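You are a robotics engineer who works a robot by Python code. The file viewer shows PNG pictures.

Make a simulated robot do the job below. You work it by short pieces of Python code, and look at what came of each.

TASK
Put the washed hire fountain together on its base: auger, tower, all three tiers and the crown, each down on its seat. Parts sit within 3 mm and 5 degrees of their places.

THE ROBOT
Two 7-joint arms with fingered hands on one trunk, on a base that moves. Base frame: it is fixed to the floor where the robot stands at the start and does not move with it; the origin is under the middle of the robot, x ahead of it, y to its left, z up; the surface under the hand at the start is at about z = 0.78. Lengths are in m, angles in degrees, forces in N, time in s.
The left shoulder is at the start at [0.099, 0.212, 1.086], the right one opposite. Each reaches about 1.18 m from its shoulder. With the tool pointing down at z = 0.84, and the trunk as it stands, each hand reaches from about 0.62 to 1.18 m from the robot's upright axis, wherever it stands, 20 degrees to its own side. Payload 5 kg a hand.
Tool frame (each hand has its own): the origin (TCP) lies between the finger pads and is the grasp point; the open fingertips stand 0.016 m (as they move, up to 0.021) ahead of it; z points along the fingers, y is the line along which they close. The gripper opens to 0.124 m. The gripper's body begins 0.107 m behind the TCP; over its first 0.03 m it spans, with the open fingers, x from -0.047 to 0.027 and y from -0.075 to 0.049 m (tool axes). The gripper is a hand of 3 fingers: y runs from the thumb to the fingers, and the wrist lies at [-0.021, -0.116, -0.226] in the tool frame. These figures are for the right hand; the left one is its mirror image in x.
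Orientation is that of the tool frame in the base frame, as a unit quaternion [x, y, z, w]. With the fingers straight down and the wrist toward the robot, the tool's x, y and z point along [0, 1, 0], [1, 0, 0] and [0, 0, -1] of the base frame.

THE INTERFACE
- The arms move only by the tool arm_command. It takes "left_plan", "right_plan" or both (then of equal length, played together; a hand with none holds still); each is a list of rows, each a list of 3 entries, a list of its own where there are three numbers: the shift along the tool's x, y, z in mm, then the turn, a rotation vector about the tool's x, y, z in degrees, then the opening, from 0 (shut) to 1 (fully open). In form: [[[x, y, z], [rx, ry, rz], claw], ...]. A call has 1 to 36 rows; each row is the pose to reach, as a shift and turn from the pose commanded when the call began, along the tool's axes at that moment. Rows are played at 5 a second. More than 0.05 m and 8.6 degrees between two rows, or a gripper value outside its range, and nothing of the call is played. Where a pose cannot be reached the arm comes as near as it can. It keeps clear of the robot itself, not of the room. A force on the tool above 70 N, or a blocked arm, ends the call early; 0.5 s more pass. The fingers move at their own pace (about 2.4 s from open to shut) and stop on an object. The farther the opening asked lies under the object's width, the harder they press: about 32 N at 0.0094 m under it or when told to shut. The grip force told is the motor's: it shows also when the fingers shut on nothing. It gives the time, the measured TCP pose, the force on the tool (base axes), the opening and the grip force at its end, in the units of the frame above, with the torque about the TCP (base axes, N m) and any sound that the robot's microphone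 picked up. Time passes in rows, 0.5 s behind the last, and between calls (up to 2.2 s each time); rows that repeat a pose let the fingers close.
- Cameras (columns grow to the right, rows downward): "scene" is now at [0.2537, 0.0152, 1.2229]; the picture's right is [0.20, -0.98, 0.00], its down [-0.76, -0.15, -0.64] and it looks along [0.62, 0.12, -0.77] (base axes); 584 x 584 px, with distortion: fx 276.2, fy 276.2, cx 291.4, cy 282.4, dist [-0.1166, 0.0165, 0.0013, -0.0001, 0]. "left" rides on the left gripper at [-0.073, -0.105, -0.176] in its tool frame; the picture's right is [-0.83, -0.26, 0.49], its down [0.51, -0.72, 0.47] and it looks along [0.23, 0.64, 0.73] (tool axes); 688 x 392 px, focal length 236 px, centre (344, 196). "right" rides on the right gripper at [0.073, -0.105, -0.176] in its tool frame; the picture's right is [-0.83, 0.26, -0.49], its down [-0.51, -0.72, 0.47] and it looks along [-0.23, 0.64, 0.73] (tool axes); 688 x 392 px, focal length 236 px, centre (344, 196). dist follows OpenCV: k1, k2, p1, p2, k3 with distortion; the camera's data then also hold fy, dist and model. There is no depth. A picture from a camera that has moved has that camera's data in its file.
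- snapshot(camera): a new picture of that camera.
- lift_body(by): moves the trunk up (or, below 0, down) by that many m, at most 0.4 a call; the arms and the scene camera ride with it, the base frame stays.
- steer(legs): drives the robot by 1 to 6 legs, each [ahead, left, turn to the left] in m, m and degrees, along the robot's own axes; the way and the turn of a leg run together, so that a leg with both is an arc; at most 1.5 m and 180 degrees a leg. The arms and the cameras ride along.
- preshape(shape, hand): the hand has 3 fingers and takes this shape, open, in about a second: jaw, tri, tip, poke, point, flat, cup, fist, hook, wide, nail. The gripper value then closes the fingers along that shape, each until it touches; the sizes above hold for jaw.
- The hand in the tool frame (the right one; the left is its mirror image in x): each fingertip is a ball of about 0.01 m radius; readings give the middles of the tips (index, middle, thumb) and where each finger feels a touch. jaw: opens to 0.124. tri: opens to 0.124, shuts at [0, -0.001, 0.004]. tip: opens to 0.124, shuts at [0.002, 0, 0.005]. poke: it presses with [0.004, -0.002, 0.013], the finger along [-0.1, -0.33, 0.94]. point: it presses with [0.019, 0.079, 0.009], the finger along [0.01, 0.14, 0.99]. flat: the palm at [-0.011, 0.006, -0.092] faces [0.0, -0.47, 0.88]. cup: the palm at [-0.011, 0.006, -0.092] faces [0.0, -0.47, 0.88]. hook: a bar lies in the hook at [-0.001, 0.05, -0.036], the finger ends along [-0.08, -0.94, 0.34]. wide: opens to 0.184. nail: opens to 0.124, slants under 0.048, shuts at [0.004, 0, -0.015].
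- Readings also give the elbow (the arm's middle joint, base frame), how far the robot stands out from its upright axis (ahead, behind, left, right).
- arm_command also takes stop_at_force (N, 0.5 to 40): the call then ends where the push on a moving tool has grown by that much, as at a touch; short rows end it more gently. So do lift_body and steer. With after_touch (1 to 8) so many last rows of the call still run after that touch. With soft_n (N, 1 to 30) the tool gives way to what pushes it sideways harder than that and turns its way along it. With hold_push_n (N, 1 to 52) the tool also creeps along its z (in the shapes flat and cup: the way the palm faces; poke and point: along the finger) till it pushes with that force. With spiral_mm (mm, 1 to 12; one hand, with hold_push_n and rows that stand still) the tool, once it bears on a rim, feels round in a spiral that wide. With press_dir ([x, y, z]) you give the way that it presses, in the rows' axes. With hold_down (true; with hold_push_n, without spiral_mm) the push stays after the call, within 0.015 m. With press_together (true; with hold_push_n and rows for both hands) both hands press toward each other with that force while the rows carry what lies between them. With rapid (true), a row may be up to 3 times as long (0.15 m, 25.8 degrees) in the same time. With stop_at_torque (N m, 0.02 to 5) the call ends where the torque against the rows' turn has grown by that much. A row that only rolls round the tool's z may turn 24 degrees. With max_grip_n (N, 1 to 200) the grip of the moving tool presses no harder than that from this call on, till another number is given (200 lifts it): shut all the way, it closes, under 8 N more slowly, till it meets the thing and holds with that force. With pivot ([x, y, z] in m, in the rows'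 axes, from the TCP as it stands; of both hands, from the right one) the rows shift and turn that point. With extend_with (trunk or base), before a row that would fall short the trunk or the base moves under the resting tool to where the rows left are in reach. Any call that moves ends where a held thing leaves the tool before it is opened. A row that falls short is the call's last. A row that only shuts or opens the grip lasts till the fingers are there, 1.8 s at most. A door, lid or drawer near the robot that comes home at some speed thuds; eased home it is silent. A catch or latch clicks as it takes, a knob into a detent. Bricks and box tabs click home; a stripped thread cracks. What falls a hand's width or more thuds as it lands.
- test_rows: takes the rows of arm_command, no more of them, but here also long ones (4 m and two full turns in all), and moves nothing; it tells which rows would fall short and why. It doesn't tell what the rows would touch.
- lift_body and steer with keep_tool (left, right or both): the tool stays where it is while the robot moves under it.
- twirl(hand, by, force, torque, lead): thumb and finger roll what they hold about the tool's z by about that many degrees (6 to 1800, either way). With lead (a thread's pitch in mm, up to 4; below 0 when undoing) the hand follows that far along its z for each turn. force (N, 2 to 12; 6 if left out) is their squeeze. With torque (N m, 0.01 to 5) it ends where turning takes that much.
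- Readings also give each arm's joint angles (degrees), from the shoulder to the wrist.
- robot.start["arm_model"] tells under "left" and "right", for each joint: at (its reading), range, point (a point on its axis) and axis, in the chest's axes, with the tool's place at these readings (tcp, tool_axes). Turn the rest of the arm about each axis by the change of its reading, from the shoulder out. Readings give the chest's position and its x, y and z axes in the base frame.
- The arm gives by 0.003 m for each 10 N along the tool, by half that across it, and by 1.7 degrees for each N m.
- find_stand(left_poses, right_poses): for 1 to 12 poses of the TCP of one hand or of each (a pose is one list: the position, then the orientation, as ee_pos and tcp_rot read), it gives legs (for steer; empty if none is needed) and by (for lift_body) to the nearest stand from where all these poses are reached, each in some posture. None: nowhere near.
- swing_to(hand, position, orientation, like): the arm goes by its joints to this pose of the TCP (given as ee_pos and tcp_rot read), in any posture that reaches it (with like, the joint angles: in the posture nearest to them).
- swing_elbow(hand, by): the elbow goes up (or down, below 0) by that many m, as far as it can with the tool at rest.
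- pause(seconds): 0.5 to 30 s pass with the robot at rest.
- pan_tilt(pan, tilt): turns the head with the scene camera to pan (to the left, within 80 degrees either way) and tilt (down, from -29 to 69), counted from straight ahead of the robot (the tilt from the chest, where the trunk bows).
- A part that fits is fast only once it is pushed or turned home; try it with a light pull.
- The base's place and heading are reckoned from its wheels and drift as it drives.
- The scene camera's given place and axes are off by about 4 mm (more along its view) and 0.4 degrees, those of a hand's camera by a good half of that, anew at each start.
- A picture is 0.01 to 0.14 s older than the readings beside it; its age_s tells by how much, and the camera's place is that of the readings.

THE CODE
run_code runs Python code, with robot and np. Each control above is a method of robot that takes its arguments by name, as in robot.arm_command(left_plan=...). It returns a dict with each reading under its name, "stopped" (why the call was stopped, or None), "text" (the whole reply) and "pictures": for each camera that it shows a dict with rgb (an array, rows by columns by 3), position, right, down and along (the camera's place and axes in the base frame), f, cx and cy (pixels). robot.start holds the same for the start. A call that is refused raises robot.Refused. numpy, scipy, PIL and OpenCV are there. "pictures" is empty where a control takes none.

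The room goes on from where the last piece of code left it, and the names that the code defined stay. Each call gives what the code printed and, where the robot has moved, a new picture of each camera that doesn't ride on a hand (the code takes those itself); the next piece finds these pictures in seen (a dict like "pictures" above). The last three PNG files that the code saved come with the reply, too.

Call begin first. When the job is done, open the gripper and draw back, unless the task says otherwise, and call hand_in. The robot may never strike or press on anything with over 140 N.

Request:
begin()

```text
The code runs in /workdir/runs/start0.
clock: 0.0
left_ee_pos: [0.5396, 0.3471, 1.0741]
left_tcp_rot: [0.707, 0.708, 0.0, 0.001]
left_force: [-0.5, 0.1, 0.5]
left_ft_torque: [-0.05, 0.01, 0.02]
left_grip_width: 0.1236
left_grasp_force: 0.0
left_shape: jaw
left_fingertips: [[-0.0091, 0.0717, 0.0033], [0.0159, 0.071, 0.0052], [0.0004, -0.0716, 0.0019]]
left_joint angles: [87.5, 68.3, -8.3, 135.2, 79.6, -109.6, 47.7]
left_elbow: [0.2625, 0.6542, 0.9981]
right_ee_pos: [0.6719, -0.1201, 1.0485]
right_tcp_rot: [0.707, 0.707, -0.001, 0.0]
right_force: [-0.2, -0.1, 0.0]
right_ft_torque: [-0.03, -0.01, 0.03]
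right_grip_width: 0.1236
right_grasp_force: 0.0
right_shape: jaw
right_fingertips: [[0.0089, 0.0707, 0.0039], [-0.0164, 0.0722, 0.0054], [-0.0003, -0.0718, 0.0017]]
right_joint angles: [110.5, 38.0, -44.2, 123.6, 58.7, -115.2, 61.8]
right_elbow: [0.4877, -0.4858, 1.0047]
trunk travel left (down, up): [-0.275, 0.288]
robot x, y, heading: [-0.0007, 0.0016, 0.1]
stands out: [0.768, 0.297, 0.749, 0.58]
chest position: [0.0831, 0.0004, 1.0977]
chest axes: [[0.8074, 0.0, -0.59], [0.0, 1.0, 0.0], [0.59, 0.0, 0.8074]]
head pan, tilt: [11.3, 50.4]
at 0 s; pictures: scene
```

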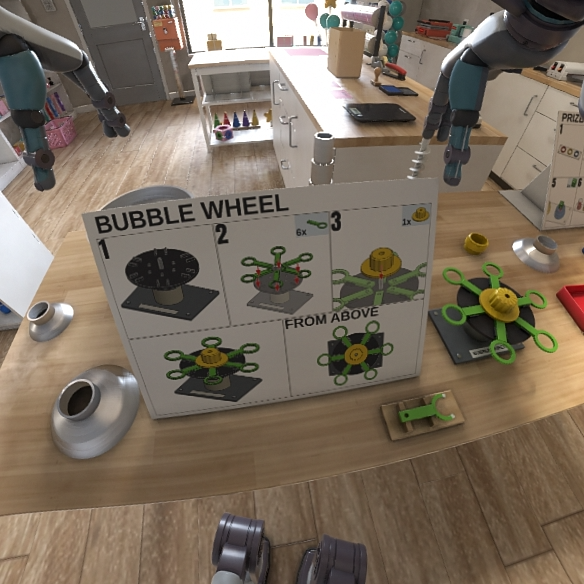

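```python
from PIL import Image
import json
def save(p, name, scale=1):
    im = Image.fromarray(p['rgb'])
    if scale!=1: im = im.resize((int(im.width*scale), int(im.height*scale)), Image.LANCZOS)
    im.save(name)
print(robot.start.keys())
print(robot.start['arm_model'])
P={}
for c in ['scene','left','right']:
    r = robot.snapshot(camera=c)
    p = r['pictures'][c]
    P[c]=p
    print(c, {k:v for k,v in p.items() if k!='rgb'})
    save(p, c+'.png', 2)
```

```text
dict_keys(['stopped', 'text', 'clock', 'left_ee_pos', 'left_tcp_rot', 'left_force', 'left_ft_torque', 'left_grip_width', 'left_grasp_force', 'left_shape', 'left_fingertips', 'left_joint angles', 'left_elbow', 'right_ee_pos', 'right_tcp_rot', 'right_force', 'right_ft_torque', 'right_grip_width', 'right_grasp_force', 'right_shape', 'right_fingertips', 'right_joint angles', 'right_elbow', 'trunk travel left (down, up)', 'robot x, y, heading', 'stands out', 'chest position', 'chest axes', 'head pan, tilt', 'pictures', 'arm_model'])
{'left': {'at': [87.48, 68.28, -8.28, 135.21, 79.57, -109.63, 47.74], 'range': [[-66.0, 170.0], [-23.0, 147.0], [-147.0, 147.0], [2.0, 144.0], [-164.0, 164.0], [-115.0, 115.0], [-172.0, 172.0]], 'point': [[0.02, 0.1279, 0.0], [0.02, 0.2117, 0.0], [0.0731, 0.3451, -0.0023], [0.2032, 0.6543, 0.0275], [0.1976, 0.5779, 0.1516], [0.1563, 0.3687, 0.363], [0.2089, 0.3687, 0.347]], 'axis': [[0.0, -1.0, 0.0], [0.0439, 0.0, 0.999], [-0.3697, -0.929, 0.0163], [0.9121, -0.3662, -0.1842], [0.1376, 0.6969, -0.7039], [-0.2147, -0.6727, -0.708], [-0.957, 0.0, 0.2902]], 'slides': [False, False, False, False, False, False, False], 'tcp': [0.3828, 0.3473, 0.2491], 'tool_axes': [[-0.0001, 1.0, -0.0004], [0.8077, 0.0003, 0.5896], [0.5896, -0.0002, -0.8077]]}, 'right': {'at': [110.53, 38.0, -44.18, 123.55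, 58.7, -115.16, 61.76], 'range': [[-66.0, 170.0], [-23.0, 147.0], [-147.0, 147.0], [2.0, 144.0], [-164.0, 164.0], [-115.0, 115.0], [-172.0, 172.0]], 'point': [[0.02, -0.128, 0.0], [0.02, -0.2117, 0.0], [0.1259, -0.3001, 0.0397], [0.3784, -0.4865, 0.1618], [0.3635, -0.3813, 0.2616], [0.2787, -0.1417, 0.4214], [0.3313, -0.1417, 0.4055]], 'axis': [[0.0, -1.0, 0.0], [0.3508, 0.0, -0.9365], [0.738, -0.6156, 0.2764], [-0.6579, -0.5652, 0.4977], [-0.2827, 0.7979, 0.5324], [0.2547, -0.4727, 0.8437], [0.9572, -0.0008, -0.2894]], 'slides': [False, False, False, False, False, False, False], 'tcp': [0.5053, -0.1206, 0.3077], 'tool_axes': [[0.0005, 1.0, -0.0009], [0.8072, 0.0001, 0.5903], [0.5903, -0.001, -0.8072]]}}
scene {'position': array([0.2537, 0.0152, 1.2229]), 'right': array([ 0.1962, -0.9806,  0.    ]), 'down': array([-0.7558, -0.1512, -0.6371]), 'along': array([ 0.6247,  0.125 , -0.7708]), 'f': 276.2, 'cx': 291.4, 'cy': 282.4, 'fy': 276.2, 'dist': array([-1.166e-01,  1.650e-02,  1.300e-03, -1.000e-04,  0.000e+00]), 'model': 'radial', 'age_s': 0.108}
left {'position': array([0.4339, 0.2741, 1.2486]), 'right': array([-0.2605, -0.83  , -0.4932]), 'down': array([-0.7223,  0.5066, -0.4709]), 'along': array([ 0.6407,  0.2336, -0.7314]), 'f': 236.4, 'cx': 344.0, 'cy': 196.0, 'age_s': 0.094}
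right {'position': array([ 0.5667, -0.0478,  1.2237]), 'right': array([ 0.2603, -0.8296,  0.4939]), 'down': array([-0.7216, -0.507 , -0.4714]), 'along': array([ 0.6415, -0.2337, -0.7307]), 'f': 236.4, 'cx': 344.0, 'cy': 196.0, 'age_s': 0.098}
at 0 s; pictures: scene.png, left.png, right.png
```

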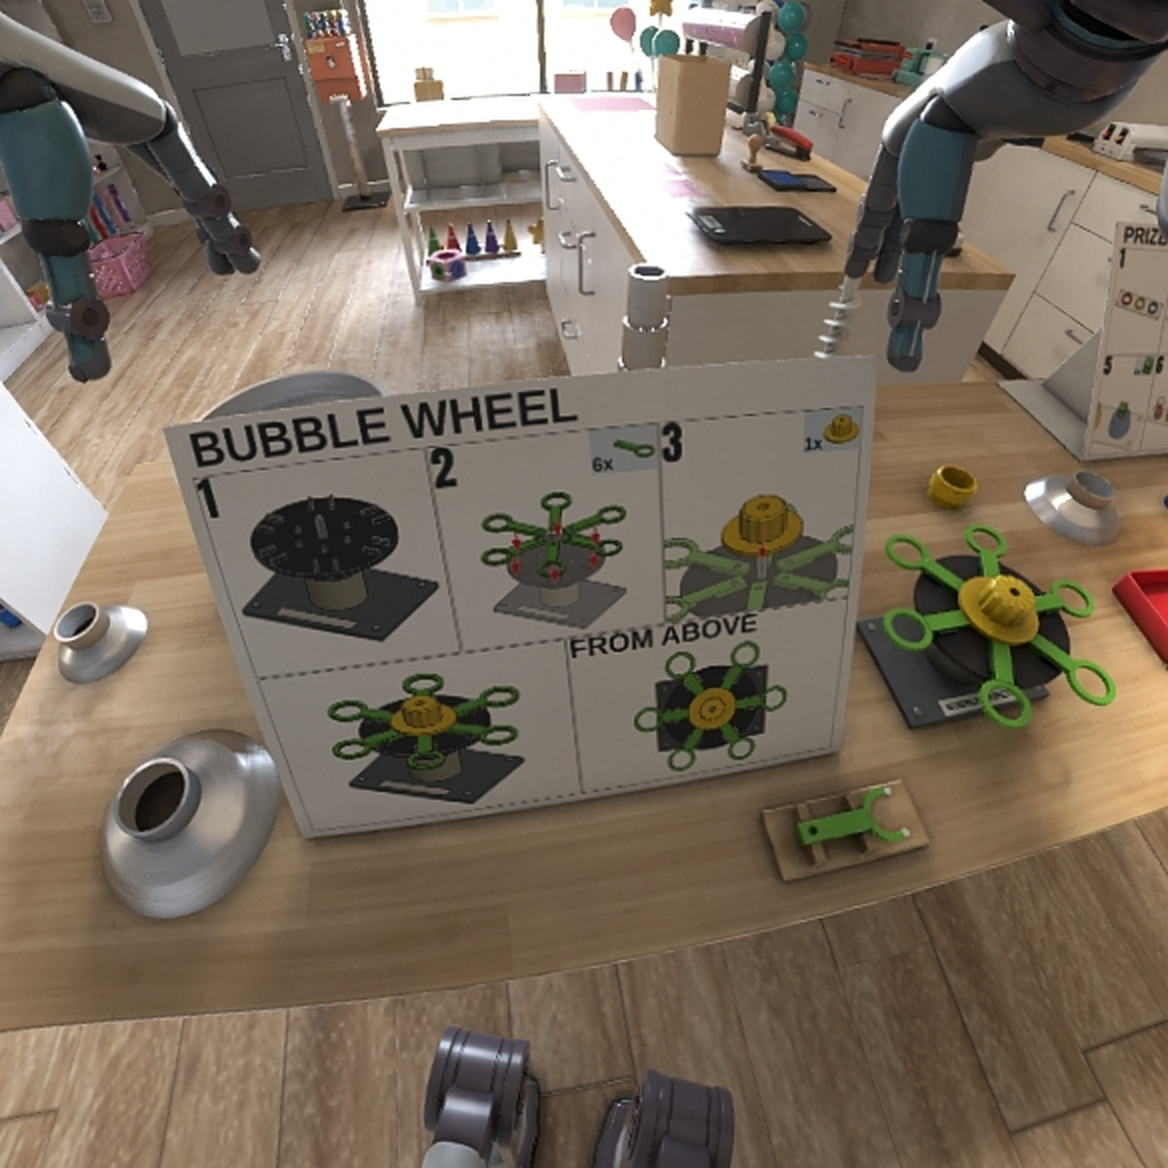

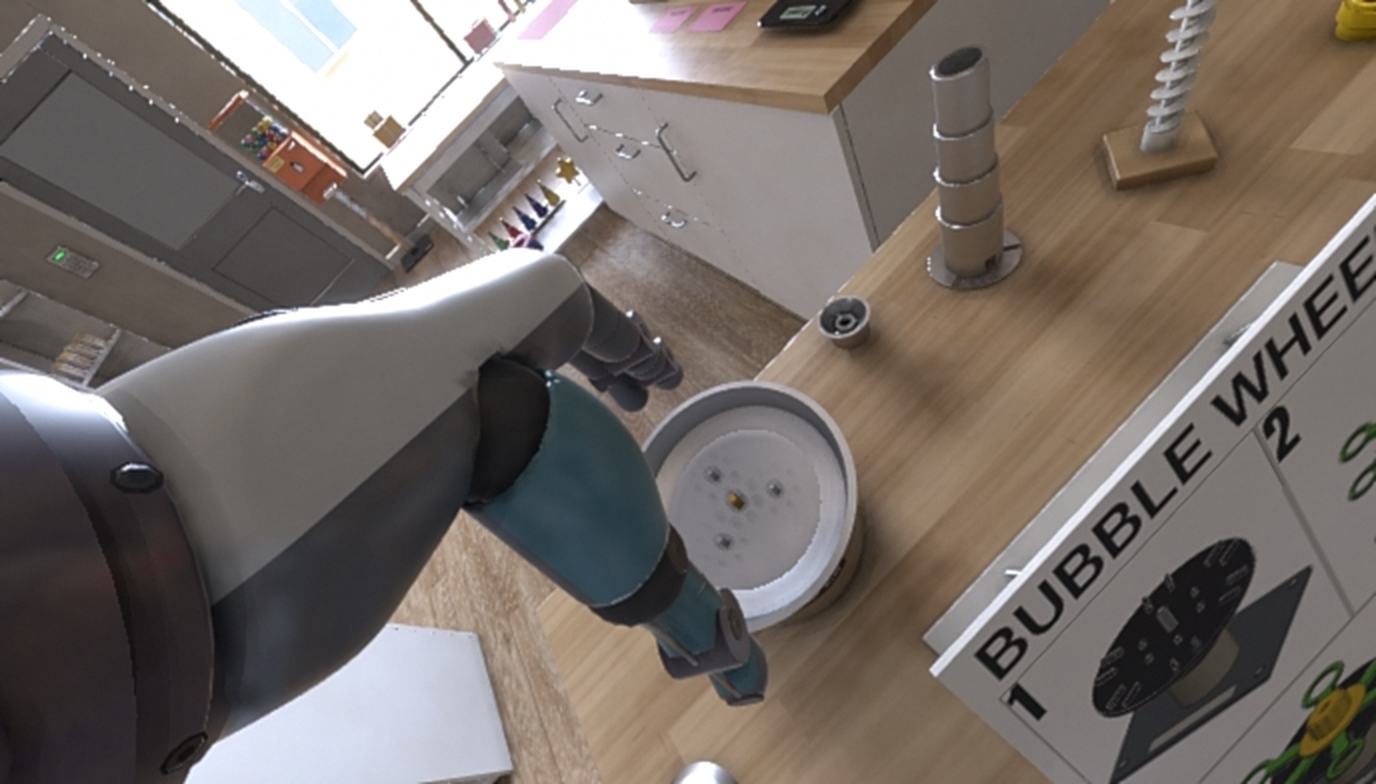

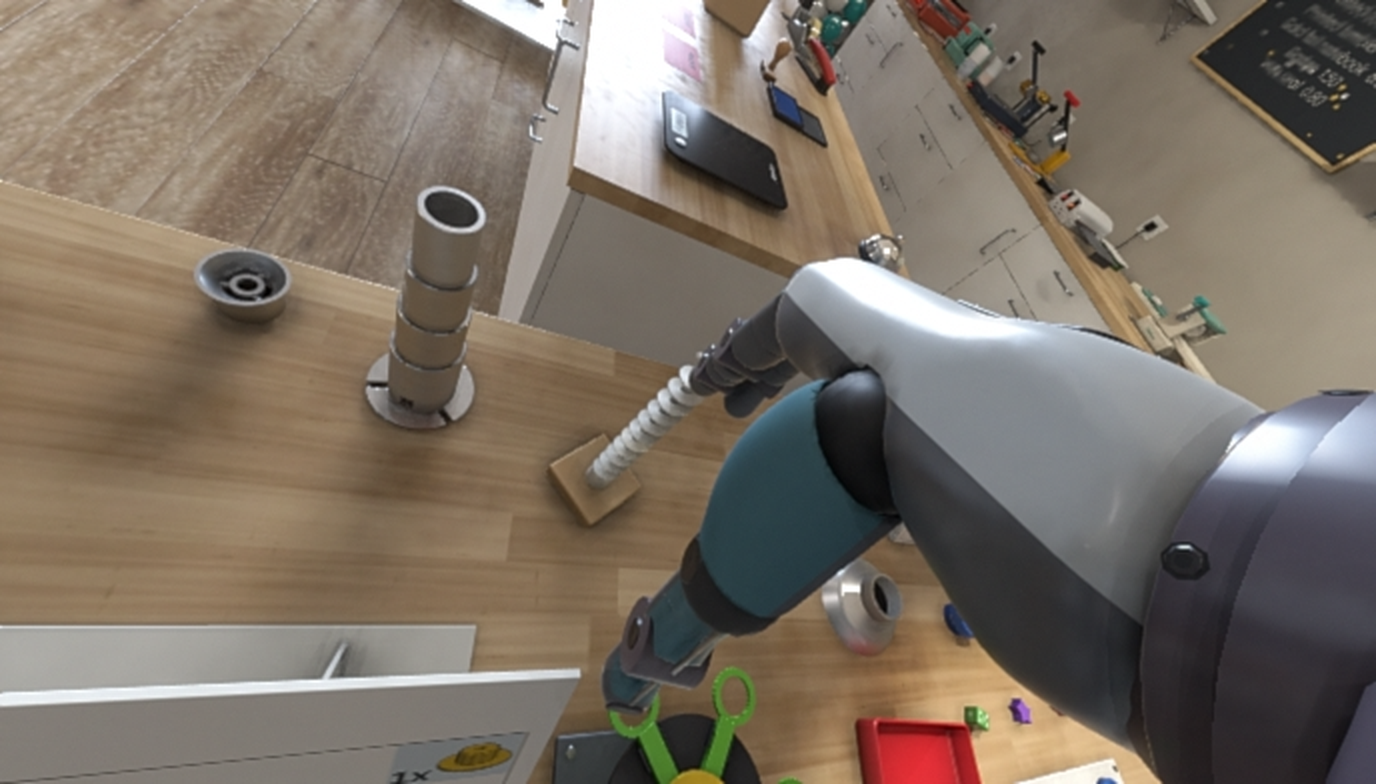

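```python
import cv2
from scipy.spatial.transform import Rotation as Rot
np.set_printoptions(precision=4, suppress=True, linewidth=150)
def ray(p,u,v):
    if 'dist' in p and p['dist'] is not None:
        K=np.array([[p['f'],0,p['cx']],[0,p.get('fy',p['f']),p['cy']],[0,0,1]])
        x,y=cv2.undistortPointsIter(np.array([[[u,v]]],float),K,np.array(p['dist'],float),None,None,(3,100,1e-9))[0,0]
    else:
        x=(u-p['cx'])/p['f']; y=(v-p['cy'])/p['f']
    d=x*np.array(p['right'])+y*np.array(p['down'])+np.array(p['along'])
    return np.array(p['position']), d/np.linalg.norm(d)
def onz(p,u,v,z):
    o,d=ray(p,u,v); return o+d*(z-o[2])/d[2]
def proj(p,X):
    X=np.atleast_2d(np.array(X,float))-np.array(p['position'])
    x=X@np.array(p['right']); y=X@np.array(p['down']); z=X@np.array(p['along'])
    x=x/z; y=y/z
    if 'dist' in p and p['dist'] is not None:
        k1,k2,p1,p2,k3=p['dist']; r2=x*x+y*y
        f=1+k1*r2+k2*r2**2+k3*r2**3
        x,y=x*f+2*p1*x*y+p2*(r2+2*x*x), y*f+p1*(r2+2*y*y)+2*p2*x*y
    return np.stack([p['f']*x+p['cx'], p.get('fy',p['f'])*y+p['cy']],1)
def tri(obs):
    A=np.zeros((3,3)); b=np.zeros(3); R=[]
    for p,u,v in obs:
        o,d=ray(p,u,v); M=np.eye(3)-np.outer(d,d); A+=M; b+=M@o; R.append((o,M))
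    X=np.linalg.solve(A,b)
    return X,[float(np.linalg.norm(M@(X-o))) for o,M in R]
def snap(c):
    return robot.snapshot(camera=c)['pictures'][c]
def crop(p,name,u0,v0,u1,v1,s=6,grid=True):
    im=Image.fromarray(p['rgb']).crop((u0,v0,u1,v1)).resize(((u1-u0)*s,(v1-v0)*s),Image.BICUBIC)
    im.save(name)
P0=dict(P)
print('tower top',tri([(P['scene'],647/2,271/2),(P['left'],960/2,63/2),(P['right'],452/2,208/2)]))
print('crown',tri([(P['left'],845/2,316/2),(P['right'],243/2,277/2)]))
print('auger foot',tri([(P['left'],1158/2,146/2),(P['right'],597/2,480/2)]))
print('tower foot',onz(P['left'],975/2,260/2,.78),onz(P['right'],420/2,390/2,.78))
print('base pin', onz(P['left'],736/2,499/2,.85))
for n,u,v in [('card TL',165,425),('card TR',876,356)]:
    print(n, ray(P['scene'],u/2,v/2))
print('card TL',tri([(P['scene'],165/2,425/2),(P['left'],932/2,670/2)]))
print('card TR',tri([(P['scene'],876/2,356/2),(P['right'],579/2,671/2)]))
for n,u,v in [('cardBL',308,838),('cardBR',838,752),('big',190,825),('small',100,645),('med',1072,510),('edge',0,1030),('edge',1168,805),('edge',130,462),('edge',0,740)]:
    print(n,onz(P['scene'],u/2,v/2,.78))
r=robot.lift_body(by=0.2)
print(r['text'])
```

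```text
tower top (array([0.7879, 0.0598, 1.0067]), [0.0060728078483871396, 0.0034539123333539885, 0.004453743374125997])
crown (array([0.7864, 0.2081, 0.8138]), [0.002567596583982844, 0.00256759658398303])
auger foot (array([ 0.7861, -0.1269,  0.7906]), [0.0026082649911883284, 0.002608264991188254])
tower foot [0.7904 0.0596 0.78  ] [0.7853 0.0572 0.78  ]
base pin [0.6362 0.3926 0.85  ]
card TL (array([0.2537, 0.0152, 1.2229]), array([ 0.508 ,  0.7345, -0.4499]))
card TR (array([0.2537, 0.0152, 1.2229]), array([ 0.854 , -0.2999, -0.4252]))
card TL (array([0.4456, 0.2906, 1.0538]), [0.0011111094773657271, 0.0011111094773658154])
card TR (array([ 0.5897, -0.1009,  1.0553]), [0.0018445392284430402, 0.0018445392284430712])
cardBL [0.3037 0.2411 0.78  ]
cardBR [ 0.4553 -0.1626  0.78  ]
big [0.287  0.3422 0.78  ]
small [0.4135 0.5479 0.78  ]
med [ 0.8245 -0.5049  0.78  ]
edge [0.1244 0.4017 0.78  ]
edge [ 0.4487 -0.4635  0.78  ]
edge [0.6713 0.7325 0.78  ]
edge [0.2989 0.5796 0.78  ]
clock: 3.1
left_ee_pos: [0.5394, 0.3462, 1.2719]
left_tcp_rot: [0.708, 0.707, -0.002, -0.002]
left_force: [1.0, 0.2, -1.1]
left_ft_torque: [0.05, 0.03, -0.01]
left_grip_width: 0.1236
left_grasp_force: 0.0
left_shape: jaw
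left_fingertips: [[-0.0091, 0.0717, 0.0033], [0.0159, 0.071, 0.0052], [0.0004, -0.0716, 0.0019]]
left_joint angles: [81.7, 68.3, -18.5, 130.6, 77.3, -106.4, 46.2]
left_elbow: [0.2383, 0.6503, 1.2129]
right_ee_pos: [0.6728, -0.1198, 1.2464]
right_tcp_rot: [0.707, 0.707, -0.001, -0.001]
right_force: [-0.6, -0.5, 0.1]
right_ft_torque: [0.0, -0.02, 0.02]
right_grip_width: 0.1236
right_grasp_force: 0.1
right_shape: jaw
right_fingertips: [[0.0089, 0.0707, 0.0039], [-0.0164, 0.0722, 0.0054], [-0.0003, -0.0718, 0.0017]]
right_joint angles: [95.9, 34.8, -41.9, 118.0, 54.3, -115.2, 56.2]
right_elbow: [0.4561, -0.4648, 1.1876]
trunk travel left (down, up): [-0.475, 0.088]
robot x, y, heading: [-0.0006, 0.0016, 0.1]
stands out: [0.769, 0.26, 0.747, 0.558]
chest position: [0.0437, 0.001, 1.2904]
chest axes: [[0.9188, -0.0001, -0.3948], [0.0, 1.0, -0.0001], [0.3948, 0.0, 0.9188]]
head pan, tilt: [11.3, 50.4]
at 3 s; pictures: scene
```

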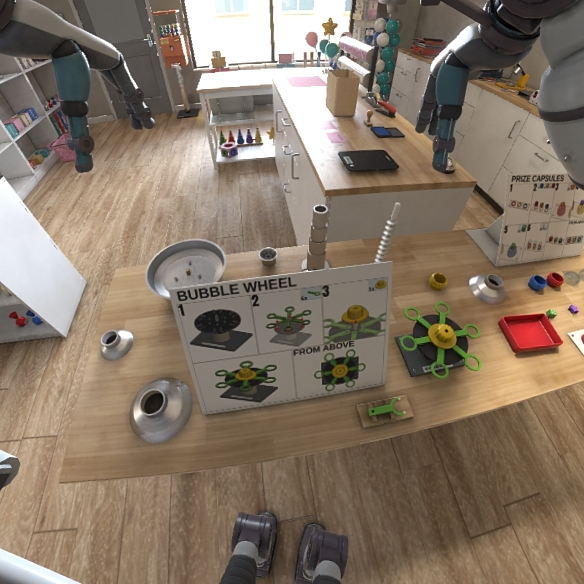

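```python
import time
P1={c:snap(c) for c in ['scene','left','right']}
save(P1['scene'],'scene.png',2)
save(P1['left'],'left.png',2)
save(P1['right'],'right.png',2)
```

```text
at 3 s; pictures: scene.png, left.png, right.png
```

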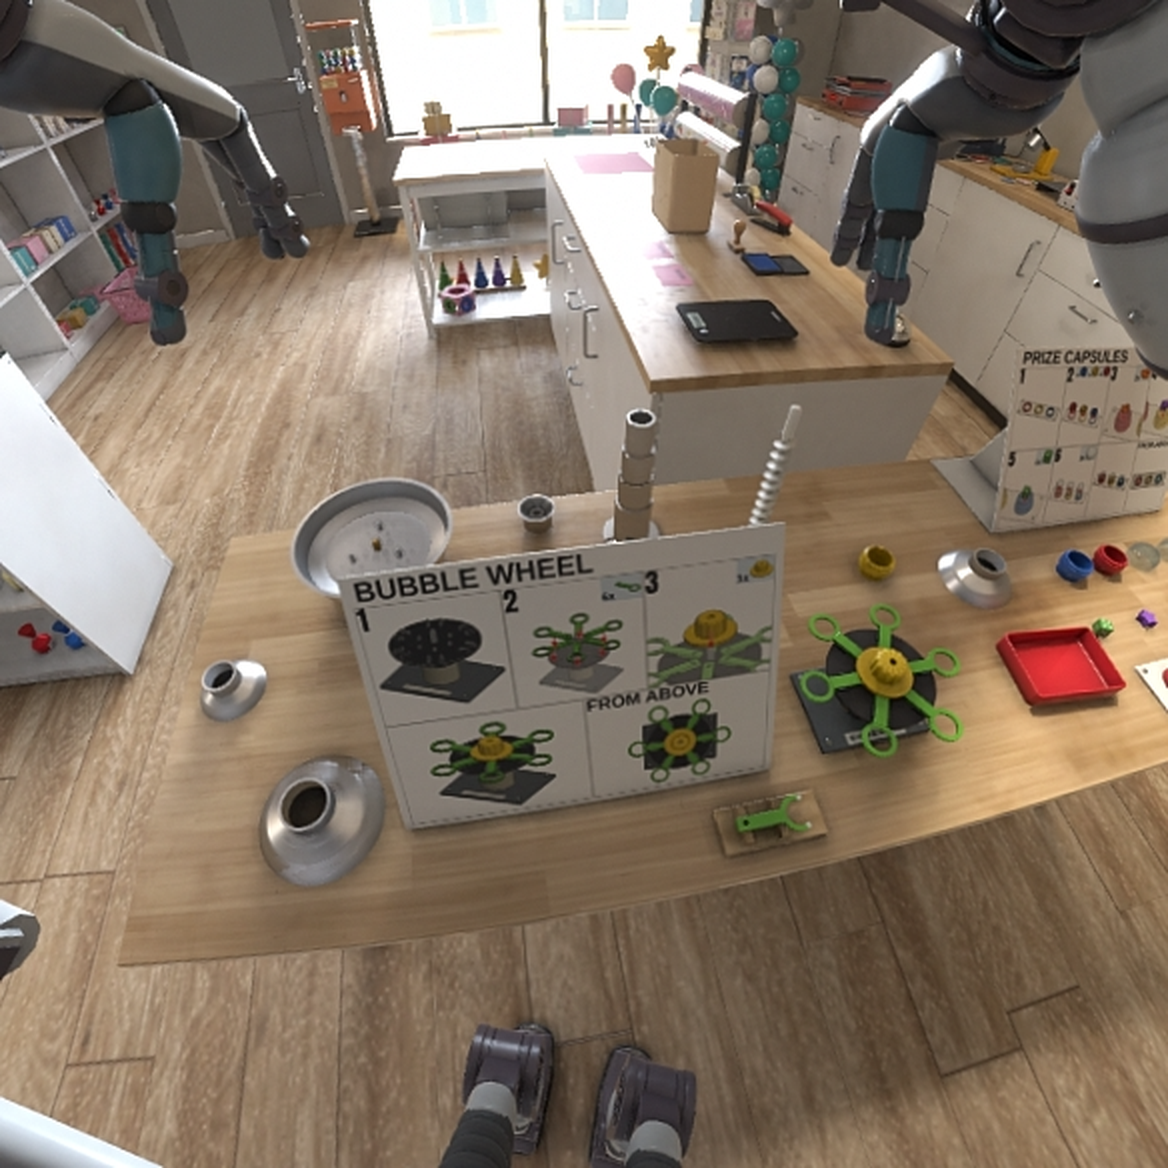

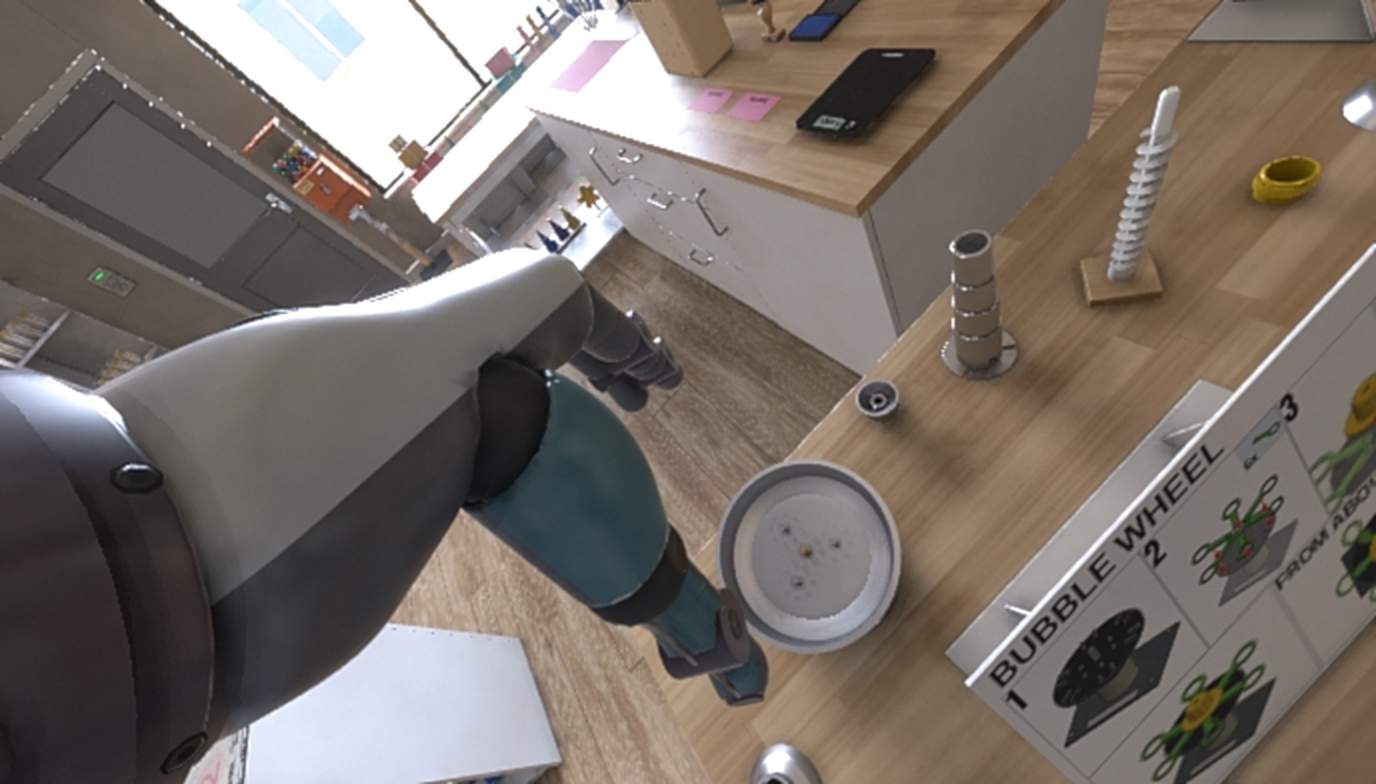

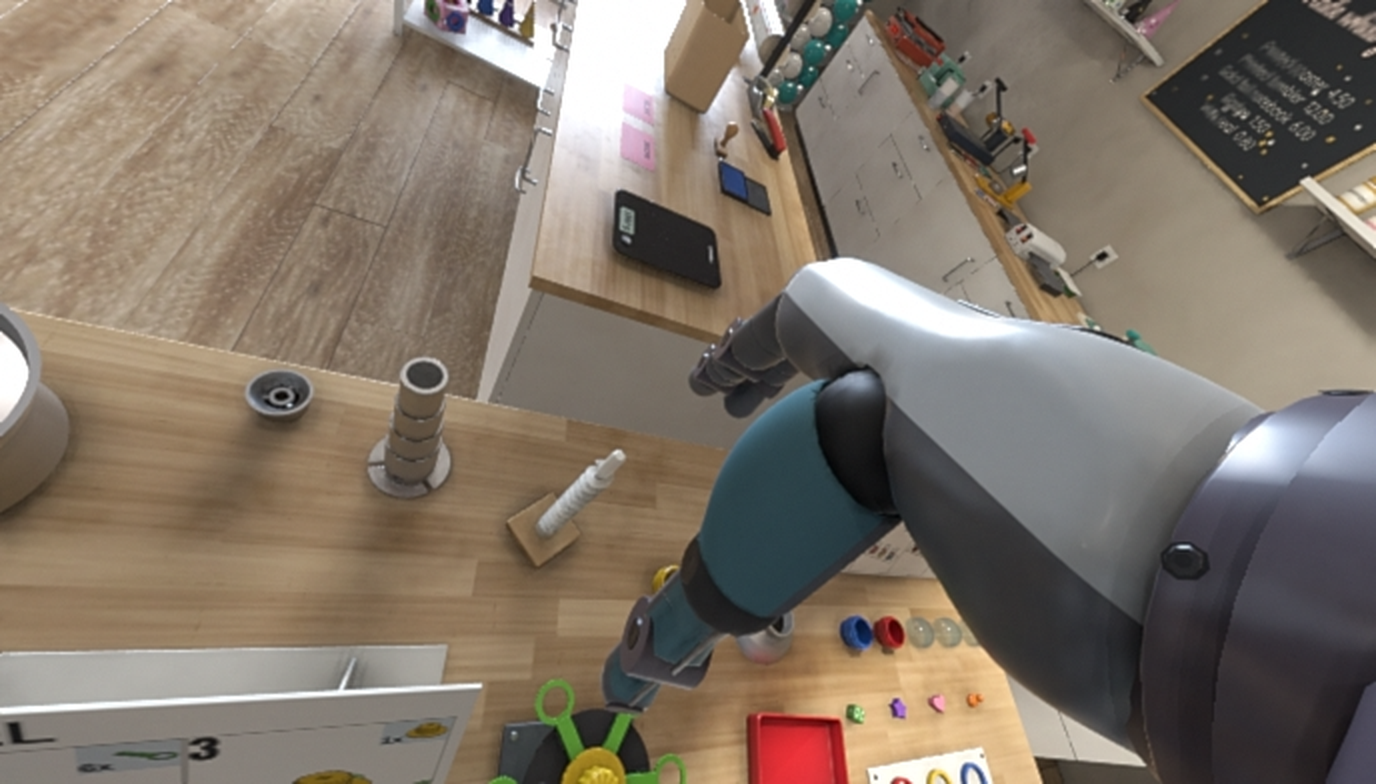

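```python
robot.pan_tilt(pan=75,tilt=45); pl=snap('scene'); save(pl,'a.png',1.5)
robot.pan_tilt(pan=-70,tilt=45); pr=snap('scene'); save(pr,'b.png',1.5)
robot.pan_tilt(pan=20,tilt=45)
S=P1['scene'];L=P1['left'];Rr=P1['right']
def T2(*a): return tri([(p,u/2,v/2) for p,u,v in a])
print('pin',T2((S,377,544),(L,805,550),(P0['left'],736,499)))
print('augertop',T2((S,796,407),(L,1171,90),(Rr,620,455)))
print('towertop',T2((S,641,417),(L,972,243),(Rr,424,376),(P0['left'],960,63),(P0['right'],452,208)))
print('crown',T2((S,536,508),(L,878,397),(Rr,279,391),(P0['left'],845,316),(P0['right'],243,277)))
print('big',T2((S,307,802),(P0['scene'],156,797)))
print('small',T2((S,219,676),(P0['scene'],78,622)))
print('med',T2((S,990,559),(P0['scene'],1094,485),(P0['right'],882,597)))
for n,u,v in [('FL',120,965),('BL',232,537),('B',935,460),('F',1168,765)]:
    print(n,onz(S,u/2,v/2,.78))
for n,u,v in [('shelf',173,567),('shelf',133,673),('feet',535,1027),('feet',630,1050)]:
    print(n,onz(S,u/2,v/2,0))
```

```text
pin (array([0.6204, 0.3843, 0.8836]), [0.0007757132932408967, 0.0012376672289793787, 0.0018566096405822985])
augertop (array([ 0.7864, -0.124 ,  1.0548]), [0.004809781199462735, 0.0040572484491610905, 0.003144339371259572])
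towertop (array([0.791 , 0.0592, 1.0038]), [0.007496441139502751, 0.0027580893143463567, 0.004166405860097185, 0.0021326755068176062, 0.0035268544398415363])
crown (array([0.7871, 0.2089, 0.8168]), [0.004645318569998776, 0.003527545806085652, 0.002793075554587009, 0.00018596113959094327, 0.005165289186004591])
big (array([0.2936, 0.3358, 0.8401]), [0.0011062517748406185, 0.0011062517748404396])
small (array([0.4129, 0.5362, 0.8262]), [1.0787310635599847e-05, 1.0787310635609712e-05])
med (array([ 0.8031, -0.483 ,  0.8364]), [0.007000296784237, 0.003801083150534916, 0.010493917045654912])
FL [0.0899 0.4942 0.78  ]
BL [0.6674 0.7139 0.78  ]
B [ 1.1176 -0.4989  0.78  ]
F [ 0.538  -0.7159  0.78  ]
shelf [1.0572 1.691  0.    ]
shelf [0.6501 1.542  0.    ]
feet [0.1045 0.0995 0.    ]
feet [ 0.1023 -0.1024  0.    ]
at 10 s; pictures: scene, a.png, b.png
```

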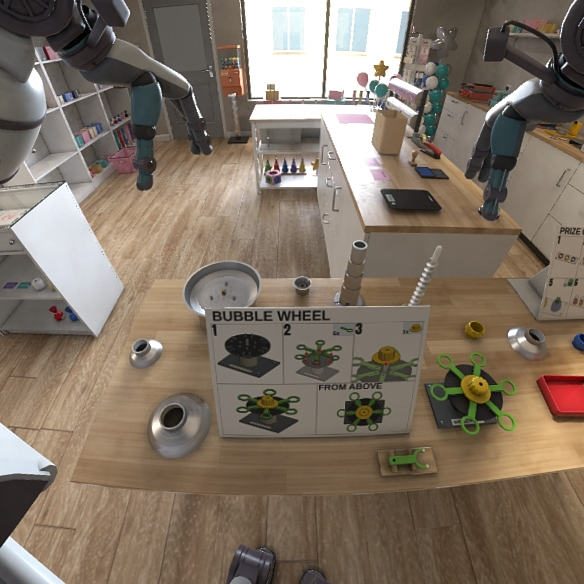

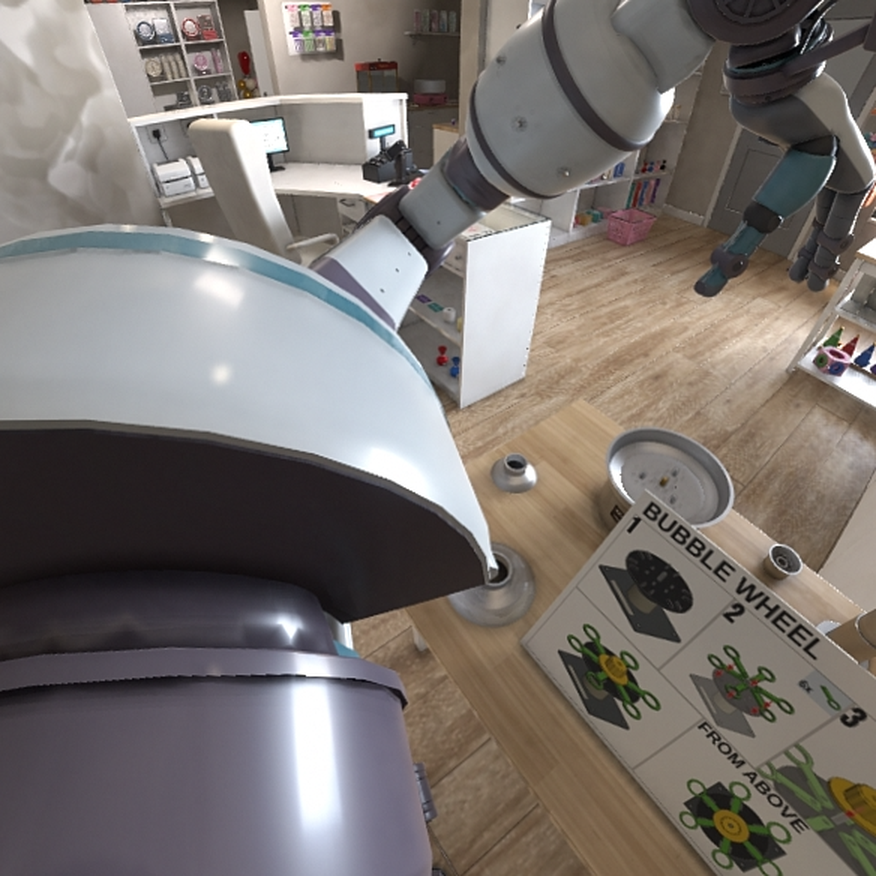

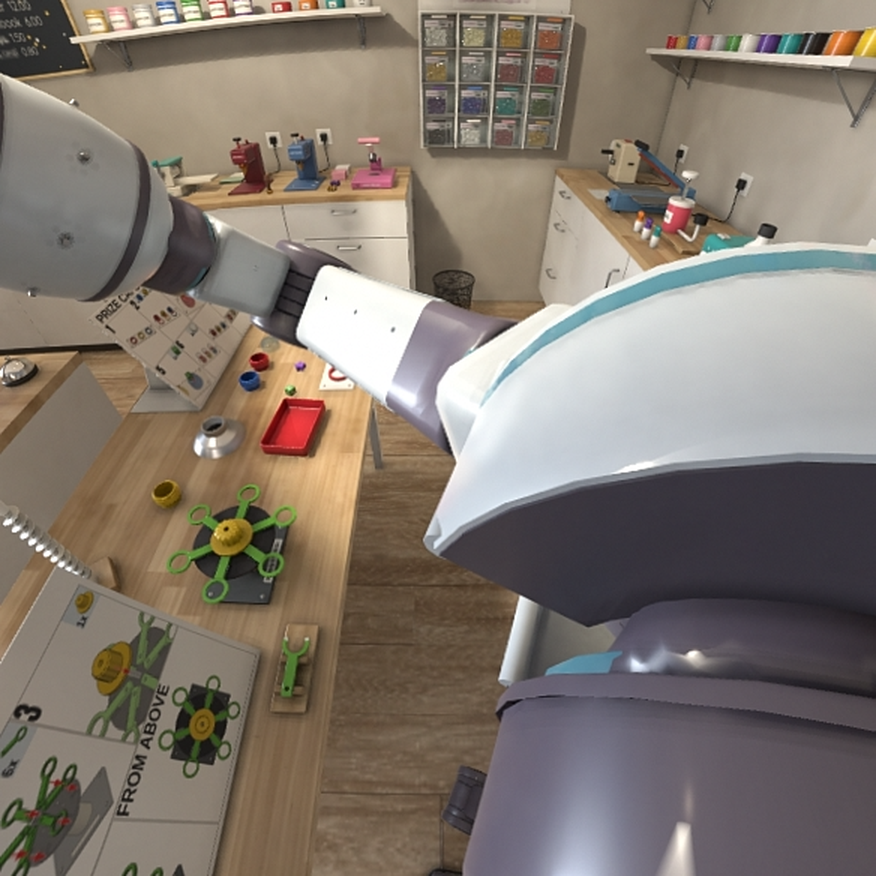

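```python
from scipy.spatial.transform import Slerp
LAST={}
def upd(r):
    for k,v in r.items():
        if k not in('pictures',): LAST[k]=v
    return r
r=robot.snapshot(camera='left'); print(r.keys()); print(r['text'])
def read():
    return upd(robot.pause(seconds=0.5))
def pose(h):
    return np.array(LAST[h+'_ee_pos'],float), Rot.from_quat(LAST[h+'_tcp_rot']).as_matrix()
CLAW={'left':1.0,'right':1.0}
def rows_to(h,wps,claw=None,step=0.03,astep=6.0,ease=True):
    p0,R0=pose(h); rows=[]; pa,Ra=p0,R0
    c=CLAW[h] if claw is None else claw
    for p,R in wps:
        p=pa if p is None else np.array(p,float); R=Ra if R is None else R
        rv=Rot.from_matrix(Ra.T@R).as_rotvec()
        n=max(1,int(np.ceil(max(np.linalg.norm(p-pa)/step,np.degrees(np.linalg.norm(rv))/astep))))
        ts=list(np.arange(1,n+1)/n)
        if ease and n>=3:
            ts=[0.4/n]+ts[:-1]+[1-0.4/n,1.0]
        for t in ts:
            pt=pa+(p-pa)*t; Rt=Ra@Rot.from_rotvec(rv*t).as_matrix()
            rows.append([list(map(float,R0.T@(pt-p0)*1000)),list(map(float,Rot.from_matrix(R0.T@Rt).as_rotvec(degrees=True))),float(c)])
        pa,Ra=p,R
    return rows
def brief(h):
    p,R=pose(h)
    print(h,'t',LAST['clock'],'pos',p,'z',R[:,2].round(3),'y',R[:,1].round(3),'F',LAST[h+'_force'],'T',LAST[h+'_ft_torque'],'w',LAST[h+'_grip_width'],'gf',LAST[h+'_grasp_force'],'\n   q',LAST[h+'_joint angles'],'elb',LAST[h+'_elbow'],'stop',LAST['stopped'])
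def extra(r):
    for l in r['text'].split('\n'):
        k=l.split(':')[0]
        if k not in robot.start and l.strip() and not l.startswith('at '): print('   >>',l)
def test(h,wps):
    rows=rows_to(h,wps,step=0.05,astep=8,ease=False)
    if len(rows)>36: rows=rows_to(h,wps,step=0.15,astep=20,ease=False)
    r=robot.test_rows(**{h+'_plan':rows}); return r['text']
def go(h,p=None,R=None,claw=None,step=0.03,astep=6.0,wps=None,quiet=False,hold=0,ease=True,**kw):
    if wps is None: wps=[(p,R)]
    rows=rows_to(h,wps,claw,step,astep,ease)
    rows+= [rows[-1]]*hold
    assert len(rows)<=36,len(rows)
    if claw is not None: CLAW[h]=claw
    r=upd(robot.arm_command(**{h+'_plan':rows},**kw))
    if not quiet: brief(h)
    extra(r)
    return r
def Rz(a): return Rot.from_euler('z',a,degrees=True).as_matrix()
def Rax(ax,a): return Rot.from_rotvec(np.array(ax,float)/np.linalg.norm(ax)*a,degrees=True).as_matrix()
RD=np.array([[0,1,0],[1,0,0],[0,0,-1.]])
read()
print(test('left',[([0.70,0.46,1.2],RD),([0.70,0.46,0.98],RD)]))
```

```text
dict_keys(['stopped', 'text', 'taken', 'pictures'])
taken
every row is in reach
left fingertips at the last pose, as now bent (base frame): [[0.77, 0.451, 0.976], [0.77, 0.476, 0.975], [0.627, 0.46, 0.978]]
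at 10 s; pictures: scene
```

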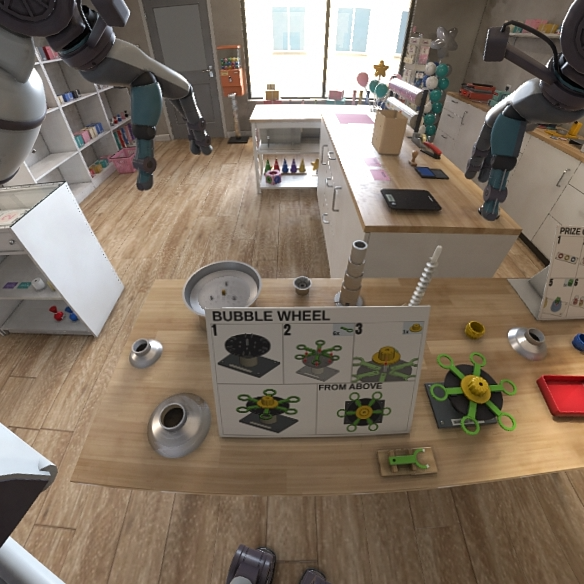

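```python
V={}
go('left',wps=[([0.70,0.47,1.2],RD),([0.70,0.47,0.99],RD)],hold=1)
V['b1']=snap('left'); save(V['b1'],'a.png',2)
u,v=proj(V['b1'],[0.62,0.384,0.88])[0].astype(int); print(u,v)
crop(V['b1'],'b.png',u-70,v-70,u+70,min(v+70,392),7)
```

```text
left t 14.3 pos [0.6988 0.47   0.9899] z [ 0.  0. -1.] y [1. 0. 0.] F [0.1, -0.4, 0.4] T [-0.02, -0.01, 0.0] w 0.1237 gf 0.1 
   q [53.4, 69.9, -26.6, 108.2, 58.2, -67.3, 28.4] elb [0.1736, 0.6554, 1.1457] stop None
   >> left joints allow a turn about the tool's z of: [190.0, -140.0]
499 310
at 14 s; pictures: scene, a.png, b.png
```

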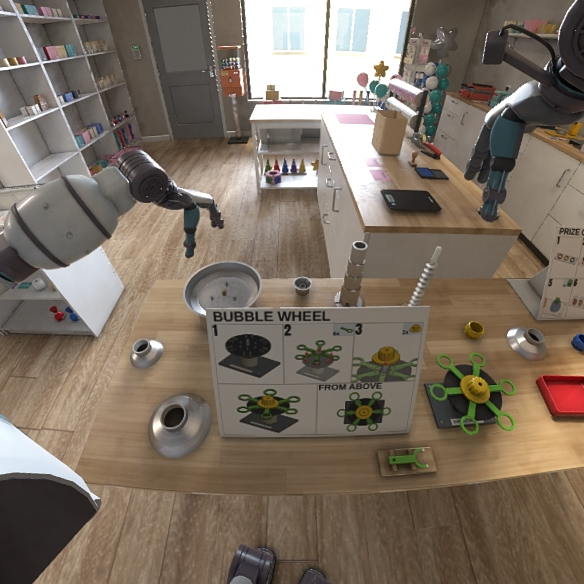

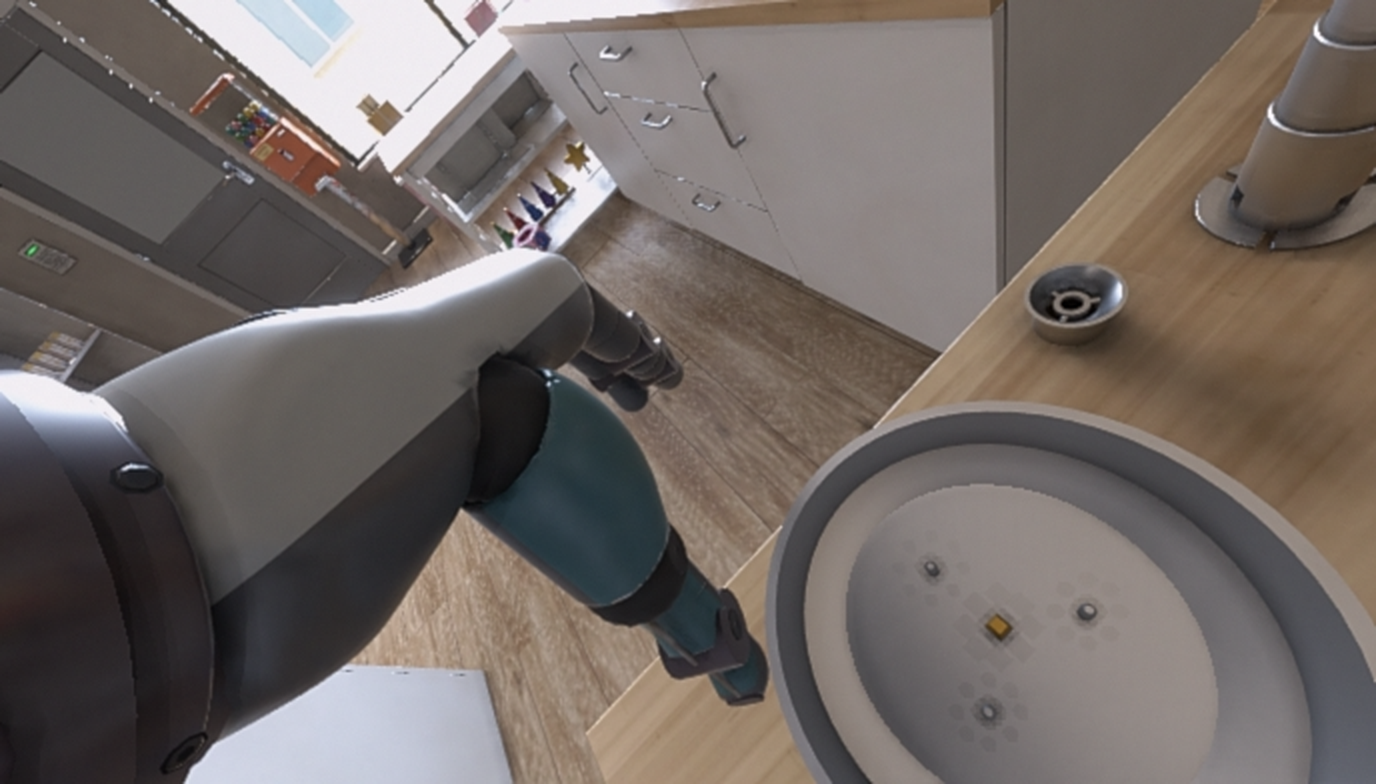

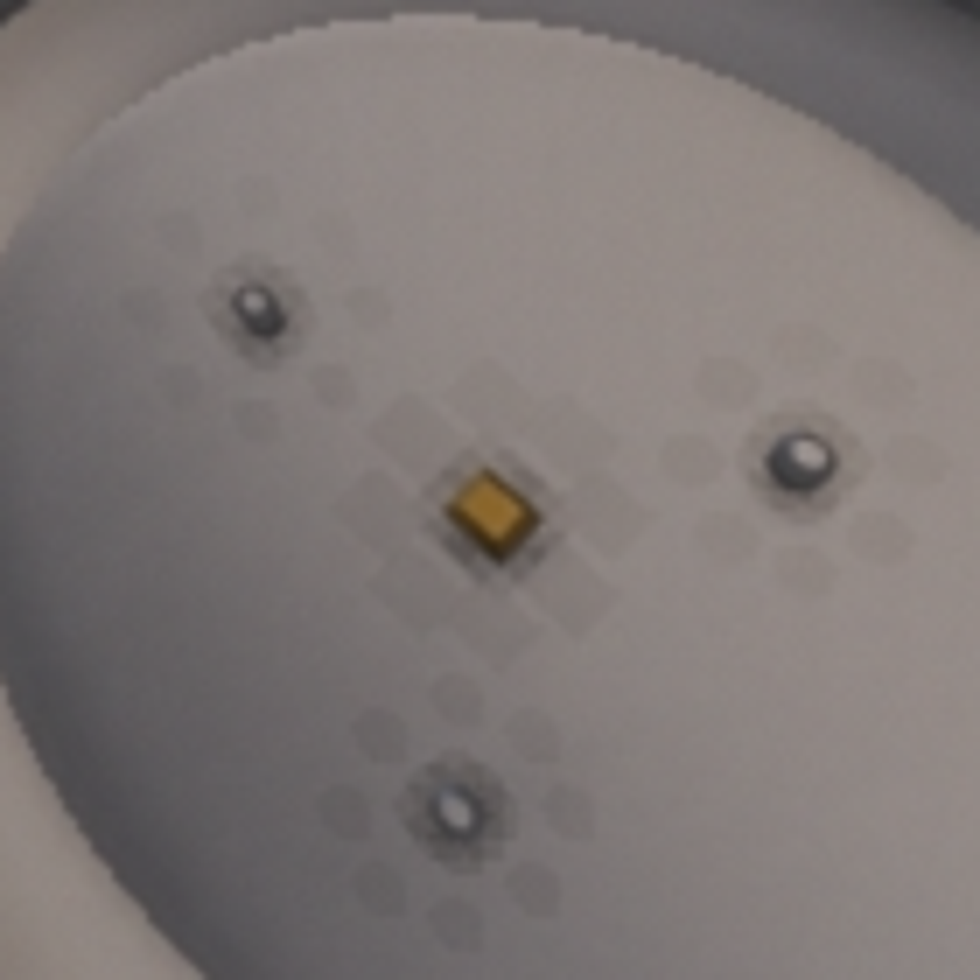

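```python
def ortho(p,c,z,half=0.06,res=0.00015,name=None):
    n=int(2*half/res)
    g=(np.arange(n)-(n-1)/2)*res
    # image up = +x, image left = +y
    X=np.stack([c[0]-g[:,None]+0*g[None,:], c[1]-g[None,:]+0*g[:,None], np.full((n,n),z)],-1).reshape(-1,3)
    uv=proj(p,X).reshape(n,n,2).astype(np.float32)
    im=cv2.remap(p['rgb'],uv[...,0]-0.5,uv[...,1]-0.5,cv2.INTER_CUBIC)
    if name: Image.fromarray(im).save(name)
    return im
def look(p,X,half=0.06,n=800,up=(0,0,1),name=None):
    # virtual pinhole aimed at X
    o=np.array(p['position']); d=np.array(X,float)-o; D=np.linalg.norm(d); d/=D
    r=np.cross(d,up); r/=np.linalg.norm(r); dn=np.cross(d,r)
    f=n/2/(half/D)
    g=(np.arange(n)+0.5-n/2)/f
    W=(o+d+g[None,:,None]*r+g[:,None,None]*dn).reshape(-1,3)
    uv=proj(p,W).reshape(n,n,2).astype(np.float32)
    im=cv2.remap(p['rgb'],uv[...,0]-0.5,uv[...,1]-0.5,cv2.INTER_CUBIC)
    q=dict(rgb=im,position=o,right=r,down=dn,along=d,f=f,cx=n/2,cy=n/2)
    if name: Image.fromarray(im).save(name)
    return q
def hs(h):
    p=snap(h); p['tcp']=pose(h); p['hand']=h; return p
V['b1']['tcp']=pose('left'); V['b1']['hand']='left'
PIN=np.array([0.62,0.384,0.88])
c1=[([0.60,0.47,0.97],RD),([0.66,0.33,0.97],Rz(-50)@RD),([0.55,0.47,0.97],Rz(40)@RD)]
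for c in c1: print(test('left',[c]))
```

```text
every row is in reach
left fingertips at the last pose, as now bent (base frame): [[0.672, 0.461, 0.966], [0.672, 0.486, 0.965], [0.529, 0.47, 0.968]]
every row is in reach
left fingertips at the last pose, as now bent (base frame): [[0.699, 0.27, 0.966], [0.719, 0.286, 0.965], [0.614, 0.386, 0.968]]
every row is in reach
left fingertips at the last pose, as now bent (base frame): [[0.611, 0.509, 0.966], [0.595, 0.528, 0.965], [0.495, 0.424, 0.968]]
at 14 s; pictures: scene
```

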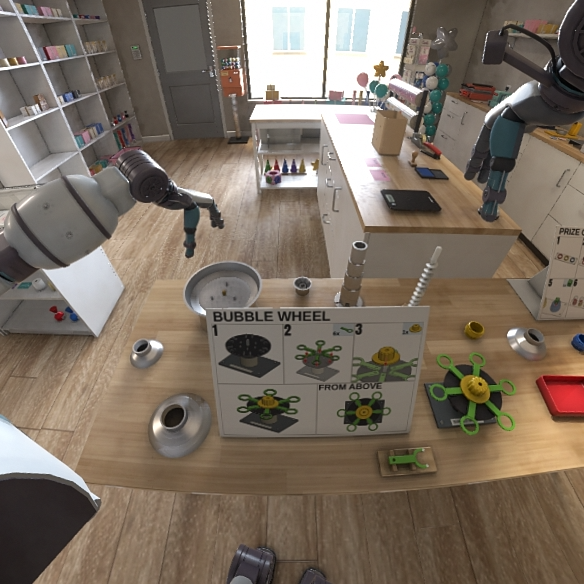

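```python
c1=[([0.60,0.47,0.975],RD),([0.72,0.36,0.975],Rz(-60)@RD),([0.58,0.49,0.975],Rz(40)@RD)]
for i,c in enumerate(c1):
    go('left',*c,hold=2)
    V['b%d'%(i+2)]=hs('left')
ims=[look(V[k],PIN,0.055,600,up=(1,0,0) if k=='b1' else (0,0,1))['rgb'] for k in ['b1','b2','b3','b4']]
Image.fromarray(np.vstack([np.hstack(ims[:2]),np.hstack(ims[2:])])).save('a.png')
Image.fromarray(np.vstack([np.hstack([V['b1']['rgb'],V['b2']['rgb']]),np.hstack([V['b3']['rgb'],V['b4']['rgb']])])).save('b.png')
```

```text
left t 16.0 pos [0.5985 0.4708 0.9753] z [-0.001  0.001 -1.   ] y [ 1.     0.    -0.001] F [0.3, 0.4, 0.9] T [-0.02, 0.0, -0.01] w 0.1237 gf 0.0 
   q [36.5, 89.8, -24.6, 121.3, 59.9, -50.7, 42.2] elb [0.0926, 0.6909, 1.2746] stop None
   >> left_mean force: [-0.5, -0.49, -0.46]
   >> right_mean force: [-0.16, -0.42, 0.25]
   >> left joints allow a turn about the tool's z of: [200.0, -130.0]
left t 19.1 pos [0.7238 0.3597 0.9752] z [-0.    -0.006 -1.   ] y [ 0.5   -0.866  0.005] F [0.9, -0.1, -0.5] T [-0.01, 0.02, 0.01] w 0.1237 gf 0.0 
   q [64.6, 55.6, -31.2, 93.9, 88.1, -76.6, -38.1] elb [0.2749, 0.5942, 1.0904] stop None
   >> left_mean force: [0.04, 0.0, -0.3]
   >> right_mean force: [-0.55, 0.11, 0.03]
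   >> left joints allow a turn about the tool's z of: [140.0, -190.0]
left t 23.4 pos [0.5791 0.4912 0.976 ] z [ 0.004  0.009 -1.   ] y [0.768 0.641 0.009] F [-0.7, -0.1, 0.6] T [0.0, -0.02, -0.02] w 0.1237 gf 0.0 
   q [36.8, 81.8, -21.0, 126.8, 42.3, -83.0, 81.8] elb [0.1127, 0.6828, 1.2133] stop None
   >> left_mean force: [-0.34, 0.46, -0.27]
   >> right_mean force: [0.33, -0.16, -0.34]
   >> left joints allow a turn about the tool's z of: [240.0, -40.0]
at 23 s; pictures: scene, a.png, b.png
```

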